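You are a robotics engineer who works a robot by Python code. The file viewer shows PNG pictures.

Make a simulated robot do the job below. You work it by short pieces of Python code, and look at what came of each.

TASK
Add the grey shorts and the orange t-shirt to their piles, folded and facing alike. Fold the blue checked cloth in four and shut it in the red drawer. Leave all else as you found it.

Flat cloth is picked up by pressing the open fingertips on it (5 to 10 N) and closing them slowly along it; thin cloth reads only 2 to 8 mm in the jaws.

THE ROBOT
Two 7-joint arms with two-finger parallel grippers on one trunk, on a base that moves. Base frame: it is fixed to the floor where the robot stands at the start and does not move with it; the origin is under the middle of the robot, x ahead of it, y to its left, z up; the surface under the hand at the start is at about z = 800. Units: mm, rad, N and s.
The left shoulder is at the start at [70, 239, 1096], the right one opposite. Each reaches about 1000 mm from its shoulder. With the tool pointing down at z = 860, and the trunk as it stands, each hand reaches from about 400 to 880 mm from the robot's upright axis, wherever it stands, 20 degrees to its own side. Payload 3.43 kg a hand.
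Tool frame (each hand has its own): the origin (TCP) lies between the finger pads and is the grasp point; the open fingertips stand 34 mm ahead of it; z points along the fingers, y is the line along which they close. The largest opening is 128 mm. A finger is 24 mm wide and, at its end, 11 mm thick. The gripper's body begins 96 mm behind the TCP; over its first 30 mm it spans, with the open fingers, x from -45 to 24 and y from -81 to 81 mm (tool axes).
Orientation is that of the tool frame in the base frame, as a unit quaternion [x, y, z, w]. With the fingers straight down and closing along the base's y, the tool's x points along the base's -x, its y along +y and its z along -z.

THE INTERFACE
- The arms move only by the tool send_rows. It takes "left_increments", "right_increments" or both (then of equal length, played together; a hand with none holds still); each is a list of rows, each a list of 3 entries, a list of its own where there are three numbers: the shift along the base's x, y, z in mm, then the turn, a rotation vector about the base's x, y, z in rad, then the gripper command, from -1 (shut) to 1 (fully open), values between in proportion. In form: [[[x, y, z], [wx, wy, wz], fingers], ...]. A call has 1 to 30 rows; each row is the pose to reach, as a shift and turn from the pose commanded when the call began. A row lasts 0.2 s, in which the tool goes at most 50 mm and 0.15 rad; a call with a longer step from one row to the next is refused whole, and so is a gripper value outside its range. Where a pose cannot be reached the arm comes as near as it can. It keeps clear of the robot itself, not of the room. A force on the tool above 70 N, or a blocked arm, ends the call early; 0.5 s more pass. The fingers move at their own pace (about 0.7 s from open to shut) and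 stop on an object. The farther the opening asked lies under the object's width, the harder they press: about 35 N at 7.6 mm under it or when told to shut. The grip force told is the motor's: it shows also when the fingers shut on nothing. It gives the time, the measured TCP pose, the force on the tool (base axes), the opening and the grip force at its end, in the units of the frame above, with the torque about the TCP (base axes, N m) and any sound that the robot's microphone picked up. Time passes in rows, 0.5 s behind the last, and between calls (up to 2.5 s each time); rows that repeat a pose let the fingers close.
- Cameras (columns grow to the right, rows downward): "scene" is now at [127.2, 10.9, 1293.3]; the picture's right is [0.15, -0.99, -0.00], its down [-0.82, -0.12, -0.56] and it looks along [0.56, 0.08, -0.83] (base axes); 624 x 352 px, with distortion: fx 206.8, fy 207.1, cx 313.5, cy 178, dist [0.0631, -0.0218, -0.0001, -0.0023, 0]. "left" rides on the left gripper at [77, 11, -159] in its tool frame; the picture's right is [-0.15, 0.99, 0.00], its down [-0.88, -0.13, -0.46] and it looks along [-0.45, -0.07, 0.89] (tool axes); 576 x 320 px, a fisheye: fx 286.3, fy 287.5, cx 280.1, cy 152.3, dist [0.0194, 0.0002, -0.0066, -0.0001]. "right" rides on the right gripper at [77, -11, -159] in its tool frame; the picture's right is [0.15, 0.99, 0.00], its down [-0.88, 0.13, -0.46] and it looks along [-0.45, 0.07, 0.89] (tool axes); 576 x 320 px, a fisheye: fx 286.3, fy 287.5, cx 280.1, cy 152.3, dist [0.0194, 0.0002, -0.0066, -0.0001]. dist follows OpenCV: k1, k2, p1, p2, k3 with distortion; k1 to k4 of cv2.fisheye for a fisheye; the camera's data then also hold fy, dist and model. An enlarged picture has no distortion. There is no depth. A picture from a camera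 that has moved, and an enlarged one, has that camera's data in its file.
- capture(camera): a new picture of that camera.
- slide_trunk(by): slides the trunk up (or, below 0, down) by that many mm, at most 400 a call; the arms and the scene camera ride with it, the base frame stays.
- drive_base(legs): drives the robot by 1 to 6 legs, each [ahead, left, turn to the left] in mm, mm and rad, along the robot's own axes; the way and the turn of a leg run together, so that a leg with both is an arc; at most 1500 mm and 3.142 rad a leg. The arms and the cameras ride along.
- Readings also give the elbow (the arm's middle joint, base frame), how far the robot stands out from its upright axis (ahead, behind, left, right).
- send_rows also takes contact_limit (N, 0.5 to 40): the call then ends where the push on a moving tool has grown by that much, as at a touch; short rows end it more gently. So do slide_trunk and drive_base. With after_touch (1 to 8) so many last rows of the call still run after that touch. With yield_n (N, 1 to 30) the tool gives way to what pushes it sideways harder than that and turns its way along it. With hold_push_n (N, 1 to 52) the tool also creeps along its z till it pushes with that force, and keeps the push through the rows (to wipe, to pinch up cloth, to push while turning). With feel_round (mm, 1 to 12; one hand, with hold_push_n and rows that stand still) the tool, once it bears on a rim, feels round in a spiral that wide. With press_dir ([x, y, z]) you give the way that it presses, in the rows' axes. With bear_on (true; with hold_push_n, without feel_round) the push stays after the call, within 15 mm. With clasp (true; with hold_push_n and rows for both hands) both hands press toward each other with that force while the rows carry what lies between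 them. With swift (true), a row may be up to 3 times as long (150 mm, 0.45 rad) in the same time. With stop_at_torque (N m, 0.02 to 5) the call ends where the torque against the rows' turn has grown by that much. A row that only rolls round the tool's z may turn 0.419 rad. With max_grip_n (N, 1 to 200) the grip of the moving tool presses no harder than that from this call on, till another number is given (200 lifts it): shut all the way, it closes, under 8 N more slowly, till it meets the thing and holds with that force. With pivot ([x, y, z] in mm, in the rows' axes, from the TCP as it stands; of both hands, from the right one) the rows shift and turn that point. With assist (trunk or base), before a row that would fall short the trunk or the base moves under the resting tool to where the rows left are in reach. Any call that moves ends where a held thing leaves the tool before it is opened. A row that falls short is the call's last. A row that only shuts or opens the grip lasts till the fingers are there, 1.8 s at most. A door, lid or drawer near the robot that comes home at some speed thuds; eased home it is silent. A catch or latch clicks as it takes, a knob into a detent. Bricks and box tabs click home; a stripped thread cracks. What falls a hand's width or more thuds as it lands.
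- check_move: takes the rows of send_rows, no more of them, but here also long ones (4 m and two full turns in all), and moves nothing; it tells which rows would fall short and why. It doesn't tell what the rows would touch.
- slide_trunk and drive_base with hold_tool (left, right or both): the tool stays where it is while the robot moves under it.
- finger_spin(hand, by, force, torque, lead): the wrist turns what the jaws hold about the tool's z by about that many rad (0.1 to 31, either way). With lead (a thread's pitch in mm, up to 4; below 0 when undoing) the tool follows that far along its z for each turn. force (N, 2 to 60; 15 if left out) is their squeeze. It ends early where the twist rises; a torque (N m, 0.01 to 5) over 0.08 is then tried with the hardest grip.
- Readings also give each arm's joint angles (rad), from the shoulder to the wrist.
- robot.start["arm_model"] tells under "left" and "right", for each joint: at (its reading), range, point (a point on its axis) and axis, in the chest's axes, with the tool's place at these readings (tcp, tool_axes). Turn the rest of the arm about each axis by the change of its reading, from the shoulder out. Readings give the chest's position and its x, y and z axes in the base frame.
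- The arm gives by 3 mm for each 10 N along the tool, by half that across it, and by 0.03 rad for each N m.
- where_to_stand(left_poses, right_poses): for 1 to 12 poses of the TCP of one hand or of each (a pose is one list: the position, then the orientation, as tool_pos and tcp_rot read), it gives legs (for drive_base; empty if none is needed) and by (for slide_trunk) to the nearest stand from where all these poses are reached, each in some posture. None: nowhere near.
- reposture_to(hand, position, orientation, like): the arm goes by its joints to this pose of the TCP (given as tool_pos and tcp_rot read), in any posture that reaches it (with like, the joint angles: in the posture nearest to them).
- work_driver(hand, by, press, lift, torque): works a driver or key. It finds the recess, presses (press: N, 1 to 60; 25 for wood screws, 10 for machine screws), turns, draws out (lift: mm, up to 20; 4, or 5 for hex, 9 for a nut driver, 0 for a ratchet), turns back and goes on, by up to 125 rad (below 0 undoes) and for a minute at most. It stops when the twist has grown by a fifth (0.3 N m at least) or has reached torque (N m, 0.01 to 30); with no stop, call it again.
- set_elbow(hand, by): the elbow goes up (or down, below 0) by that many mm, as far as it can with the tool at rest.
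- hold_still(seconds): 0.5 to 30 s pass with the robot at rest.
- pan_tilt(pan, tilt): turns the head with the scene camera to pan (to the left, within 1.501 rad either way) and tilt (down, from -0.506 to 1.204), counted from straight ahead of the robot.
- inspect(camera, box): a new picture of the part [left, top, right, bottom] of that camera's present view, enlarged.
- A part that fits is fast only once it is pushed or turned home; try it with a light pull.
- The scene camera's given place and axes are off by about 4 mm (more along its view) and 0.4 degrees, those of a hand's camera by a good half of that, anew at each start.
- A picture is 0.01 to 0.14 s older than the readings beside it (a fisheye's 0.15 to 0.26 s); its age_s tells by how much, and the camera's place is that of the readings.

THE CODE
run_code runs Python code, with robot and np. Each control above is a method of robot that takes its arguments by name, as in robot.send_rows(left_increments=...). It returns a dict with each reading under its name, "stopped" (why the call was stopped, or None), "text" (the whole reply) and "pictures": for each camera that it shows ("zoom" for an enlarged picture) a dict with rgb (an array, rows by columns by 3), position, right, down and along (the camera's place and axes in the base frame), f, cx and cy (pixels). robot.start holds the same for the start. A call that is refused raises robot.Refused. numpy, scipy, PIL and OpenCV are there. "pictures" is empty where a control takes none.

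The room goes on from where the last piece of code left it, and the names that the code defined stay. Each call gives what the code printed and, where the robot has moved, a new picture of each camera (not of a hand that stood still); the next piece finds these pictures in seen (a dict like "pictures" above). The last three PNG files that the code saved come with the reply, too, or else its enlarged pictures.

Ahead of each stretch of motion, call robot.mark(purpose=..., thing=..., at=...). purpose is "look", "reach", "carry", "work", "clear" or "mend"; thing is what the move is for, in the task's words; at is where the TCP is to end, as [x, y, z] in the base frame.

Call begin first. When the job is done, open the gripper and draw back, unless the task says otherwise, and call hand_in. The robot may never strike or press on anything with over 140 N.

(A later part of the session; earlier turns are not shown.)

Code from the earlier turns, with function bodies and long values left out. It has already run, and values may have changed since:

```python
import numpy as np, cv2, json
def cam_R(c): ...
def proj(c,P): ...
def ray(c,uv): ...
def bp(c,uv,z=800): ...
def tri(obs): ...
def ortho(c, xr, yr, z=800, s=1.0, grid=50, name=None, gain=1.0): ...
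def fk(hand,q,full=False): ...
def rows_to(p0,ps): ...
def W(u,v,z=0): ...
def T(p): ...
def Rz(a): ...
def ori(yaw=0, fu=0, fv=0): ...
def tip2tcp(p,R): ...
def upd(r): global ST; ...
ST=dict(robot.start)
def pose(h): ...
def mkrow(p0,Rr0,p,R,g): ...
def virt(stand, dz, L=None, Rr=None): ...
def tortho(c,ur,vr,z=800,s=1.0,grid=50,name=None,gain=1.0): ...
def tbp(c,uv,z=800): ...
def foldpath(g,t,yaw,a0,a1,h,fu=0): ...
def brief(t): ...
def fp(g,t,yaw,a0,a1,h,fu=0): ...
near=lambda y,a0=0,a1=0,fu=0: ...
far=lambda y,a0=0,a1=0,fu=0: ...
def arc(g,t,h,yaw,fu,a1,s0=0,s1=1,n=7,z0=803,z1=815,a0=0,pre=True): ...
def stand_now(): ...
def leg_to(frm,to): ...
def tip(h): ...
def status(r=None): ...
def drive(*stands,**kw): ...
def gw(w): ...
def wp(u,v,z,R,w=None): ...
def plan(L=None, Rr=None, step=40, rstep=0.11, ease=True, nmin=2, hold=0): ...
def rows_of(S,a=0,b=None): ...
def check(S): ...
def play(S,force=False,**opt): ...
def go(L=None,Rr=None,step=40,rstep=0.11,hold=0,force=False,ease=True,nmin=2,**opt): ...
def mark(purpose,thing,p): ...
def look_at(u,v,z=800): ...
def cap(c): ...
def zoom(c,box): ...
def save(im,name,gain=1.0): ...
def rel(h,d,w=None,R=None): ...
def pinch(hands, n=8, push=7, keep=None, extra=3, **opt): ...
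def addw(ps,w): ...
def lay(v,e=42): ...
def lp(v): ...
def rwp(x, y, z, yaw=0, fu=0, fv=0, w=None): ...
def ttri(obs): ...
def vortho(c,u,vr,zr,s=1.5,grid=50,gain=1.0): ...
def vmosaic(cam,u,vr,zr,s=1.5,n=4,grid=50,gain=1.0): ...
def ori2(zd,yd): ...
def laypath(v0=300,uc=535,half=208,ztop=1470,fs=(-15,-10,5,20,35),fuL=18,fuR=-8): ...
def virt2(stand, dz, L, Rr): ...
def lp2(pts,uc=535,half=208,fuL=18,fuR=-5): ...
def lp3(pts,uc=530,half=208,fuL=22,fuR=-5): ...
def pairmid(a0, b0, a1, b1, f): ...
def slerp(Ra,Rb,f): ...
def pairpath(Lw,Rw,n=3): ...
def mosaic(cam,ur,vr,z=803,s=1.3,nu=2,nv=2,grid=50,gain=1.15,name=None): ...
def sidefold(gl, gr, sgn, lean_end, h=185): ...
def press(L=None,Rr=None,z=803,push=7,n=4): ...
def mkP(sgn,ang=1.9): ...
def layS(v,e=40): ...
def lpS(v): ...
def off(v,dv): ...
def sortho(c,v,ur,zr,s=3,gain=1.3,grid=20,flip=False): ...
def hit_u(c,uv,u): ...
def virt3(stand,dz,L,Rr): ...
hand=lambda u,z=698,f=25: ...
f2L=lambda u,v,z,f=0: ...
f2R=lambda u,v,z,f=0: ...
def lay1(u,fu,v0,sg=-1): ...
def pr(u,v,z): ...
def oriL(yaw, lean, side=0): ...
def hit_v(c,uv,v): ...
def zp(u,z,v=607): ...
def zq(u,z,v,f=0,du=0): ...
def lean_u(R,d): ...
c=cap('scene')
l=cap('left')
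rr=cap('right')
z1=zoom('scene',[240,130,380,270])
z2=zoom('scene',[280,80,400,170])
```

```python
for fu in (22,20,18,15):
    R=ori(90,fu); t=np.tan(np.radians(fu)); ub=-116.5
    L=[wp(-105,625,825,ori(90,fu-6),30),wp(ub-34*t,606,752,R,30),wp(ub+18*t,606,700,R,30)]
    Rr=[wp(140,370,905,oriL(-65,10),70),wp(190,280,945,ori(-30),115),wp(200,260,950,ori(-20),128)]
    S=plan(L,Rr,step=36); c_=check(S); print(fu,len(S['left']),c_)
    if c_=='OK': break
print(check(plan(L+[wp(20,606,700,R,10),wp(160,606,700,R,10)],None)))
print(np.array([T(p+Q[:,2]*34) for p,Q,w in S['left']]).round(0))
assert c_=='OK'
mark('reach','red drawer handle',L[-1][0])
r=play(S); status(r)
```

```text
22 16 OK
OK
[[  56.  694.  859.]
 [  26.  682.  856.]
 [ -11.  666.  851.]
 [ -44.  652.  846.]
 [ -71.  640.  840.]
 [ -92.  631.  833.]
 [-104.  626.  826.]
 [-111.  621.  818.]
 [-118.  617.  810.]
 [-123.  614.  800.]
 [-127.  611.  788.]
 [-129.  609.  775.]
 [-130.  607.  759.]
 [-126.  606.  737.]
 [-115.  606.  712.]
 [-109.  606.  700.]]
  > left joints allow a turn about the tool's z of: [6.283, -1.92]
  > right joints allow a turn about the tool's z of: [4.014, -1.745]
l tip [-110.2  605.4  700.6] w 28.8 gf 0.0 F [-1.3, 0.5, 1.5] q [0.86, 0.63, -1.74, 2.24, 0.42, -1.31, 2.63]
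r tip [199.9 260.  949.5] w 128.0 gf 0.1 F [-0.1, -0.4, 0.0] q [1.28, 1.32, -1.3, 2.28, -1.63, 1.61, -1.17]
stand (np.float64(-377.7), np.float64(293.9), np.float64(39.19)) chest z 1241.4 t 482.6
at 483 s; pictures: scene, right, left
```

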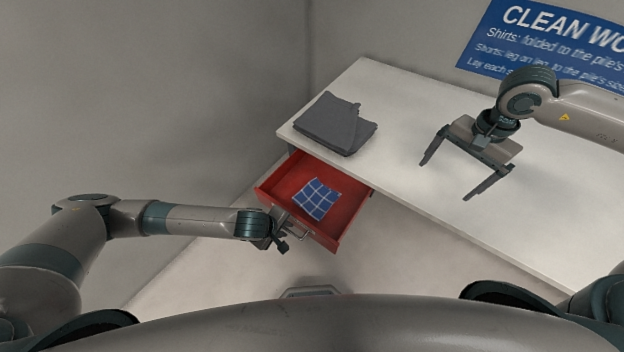

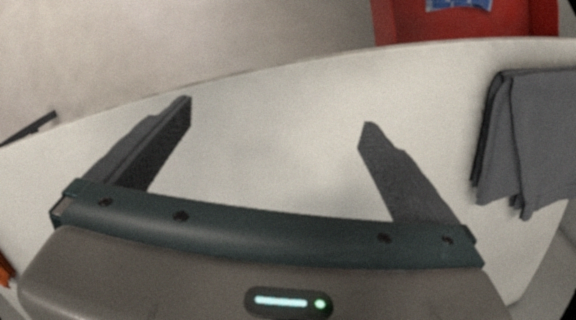

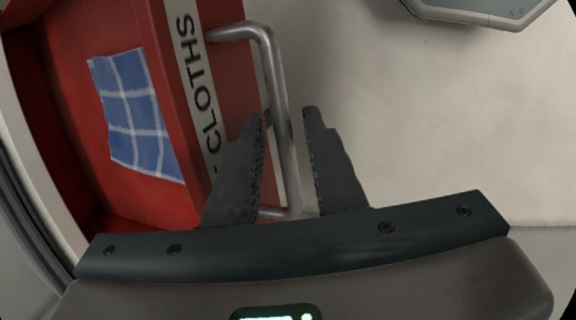

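```python
R=ori(90,22)
mark('work','red drawer',wp(161,606,700,R)[0])
p,Q=pose('left')
r=go([(p,Q,0)],None,nmin=1); print(ST['left_grip_width'],ST['left_contact_force'])
r=go([wp(140,606,700,R,0)],None,step=24); status(r)
if not r['stopped']:
    r=go([wp(166,606,700,R,0)],None,step=3.5,ease=False,contact_limit=12); status(r)
```

```text
11.8 [-0.8, -0.8, 1.3]
  > left joints allow a turn about the tool's z of: [6.109, -1.396]
l tip [139.  606.  700.8] w 11.8 gf 34.9 F [-4.2, 1.4, 4.4] q [1.04, 0.21, -1.63, 1.55, 0.78, -1.13, 2.38]
r tip [199.5 260.4 950.1] w 128.0 gf 0.0 F [0.4, 0.0, -0.2] q [1.28, 1.32, -1.3, 2.28, -1.63, 1.61, -1.16]
stand (np.float64(-377.7), np.float64(293.9), np.float64(39.19)) chest z 1241.5 t 487.0
STOPPED: stopped in row 8 (left hand): the force on the tool changed by as much as was asked; the commanded pose now lies on the row's line, as far along as the tool got
  > left joints allow a turn about the tool's z of: [5.934, -1.396]
  > heard: thud
  > stopped in row 8 (left hand): the force on the tool changed by as much as was asked; the commanded pose now lies on the row's line, as far along as the tool got
l tip [158.5 606.1 700.9] w 11.8 gf 34.8 F [-7.8, 2.4, 4.8] q [1.04, 0.17, -1.61, 1.48, 0.79, -1.11, 2.34]
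r tip [199.5 260.2 950. ] w 128.0 gf 0.0 F [0.7, -0.5, -0.6] q [1.28, 1.32, -1.3, 2.28, -1.63, 1.61, -1.16]
stand (np.float64(-377.6), np.float64(294.0), np.float64(39.19)) chest z 1241.5 t 489.4
at 489 s; pictures: scene, left
```

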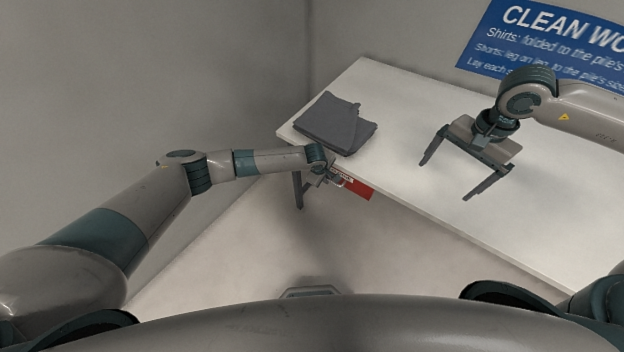

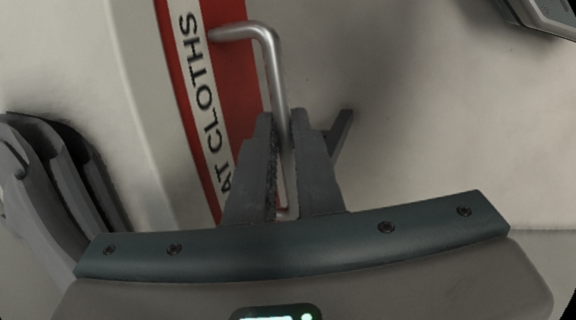

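```python
R=ori(90,22); t=np.tan(np.radians(22)); p,Q=pose('left')
L=[wp(158.5-55*t,606,755,R,30),wp(105,608,820,R,60),wp(40,620,920,ori(80,10),128)]
print(check(plan(L,None,step=36)))
mark('clear','red drawer',L[-1][0])
r=go([(p,Q,30)],None,nmin=1); print(ST['left_grip_width'],ST['left_contact_force'])
r=go(L,None,step=36); status(r)
z1=zoom('scene',[260,80,400,220]); save(z1,'z1.png',1.4)
```

```text
OK
29.8 [-1.0, 0.3, 1.0]
  > left joints allow a turn about the tool's z of: [5.411, -0.873]
l tip [ 41.8 619.3 918.1] w 128.0 gf 0.2 F [0.0, 0.3, -0.5] q [1.37, 0.35, -1.48, 1.99, 1.25, -1.55, 2.31]
r tip [199.7 260.4 950. ] w 128.0 gf 0.1 F [1.2, -0.4, -0.2] q [1.28, 1.32, -1.3, 2.28, -1.63, 1.61, -1.16]
stand (np.float64(-377.7), np.float64(293.9), np.float64(39.19)) chest z 1241.3 t 493.2
at 493 s; pictures: scene, left, z1.png
```

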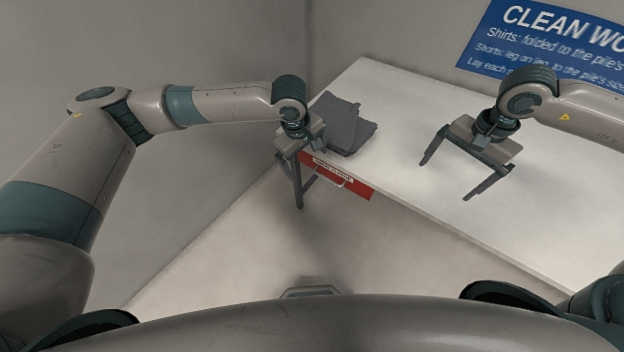

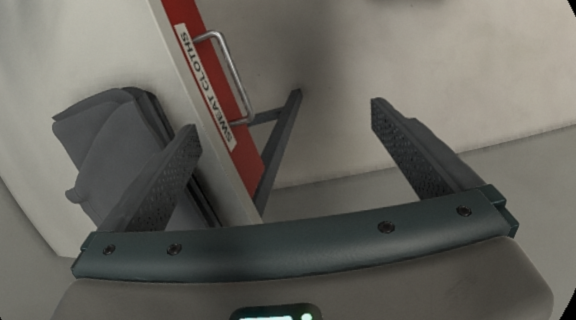

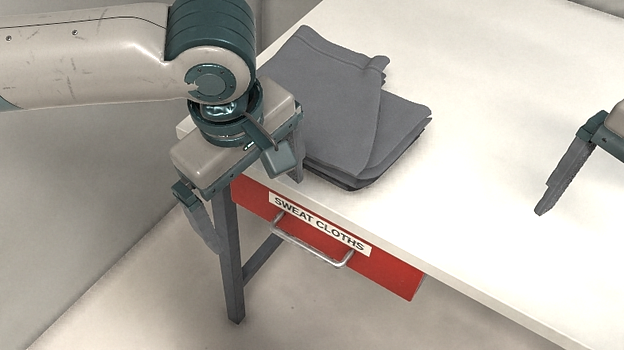

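```python
print([tbp(z1,uv,718) for uv in [(280,229),(305,246),(334,264)]])
l=cap('left'); print([tbp(l,uv,718) for uv in [(225,50),(237,80),(247,105)]])
z2=zoom('left',[140,0,300,170]); save(z2,'z2.png',1.4)
z3=zoom('scene',[285,80,395,170]); save(z3,'z3.png',1.5)
```

```text
[array([[155.4, 657.7, 718. ]]), array([[150.6, 604. , 718. ]]), array([[148.2, 546.2, 718. ]])]
[array([[144. , 564.5, 718. ]]), array([[144.6, 611.8, 718. ]]), array([[145.2, 652.6, 718. ]])]
at 493 s; pictures: z2.png, z3.png
```

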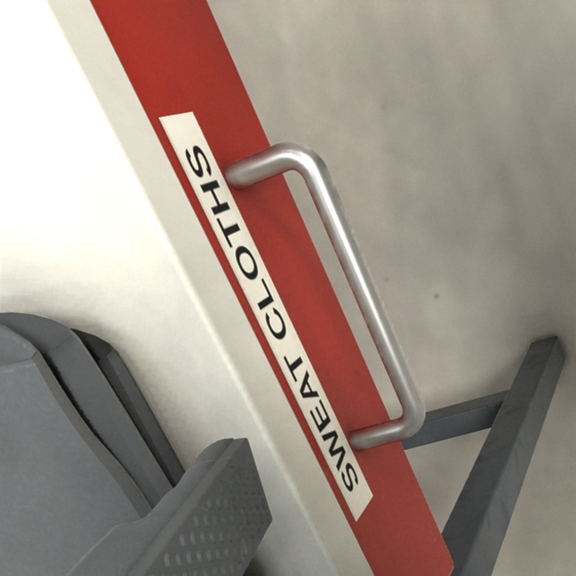

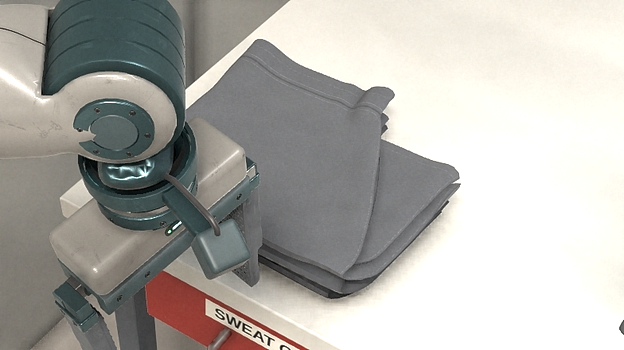

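```python
print([tbp(z2,uv,718) for uv in [(326,200),(362,288),(400,378)]])
print('post feet',[tbp(z2,uv,718) for uv in [(231,176),(354,440)]])
print('table edge top',[tbp(z2,uv,800) for uv in [(50,0),(180,278),(300,500)]])
print(ttri([(z2,(231,176)),(z1,(354,250))]))
```

```text
[array([[143.7, 558. , 718. ]]), array([[144.4, 600.7, 718. ]]), array([[144.5, 648.9, 718. ]])]
post feet [array([[183.6, 533.5, 718. ]]), array([[183.9, 674.4, 718. ]])]
table edge top [array([[175.1, 464.7, 800. ]]), array([[180.5, 562.8, 800. ]]), array([[178.6, 667.9, 800. ]])]
(array([182.7, 532.6, 725.4]), [2.9, 2.9])
at 493 s; pictures: none, as the robot has not moved
```

Request:
hand_in()

```text
Handed in.
```

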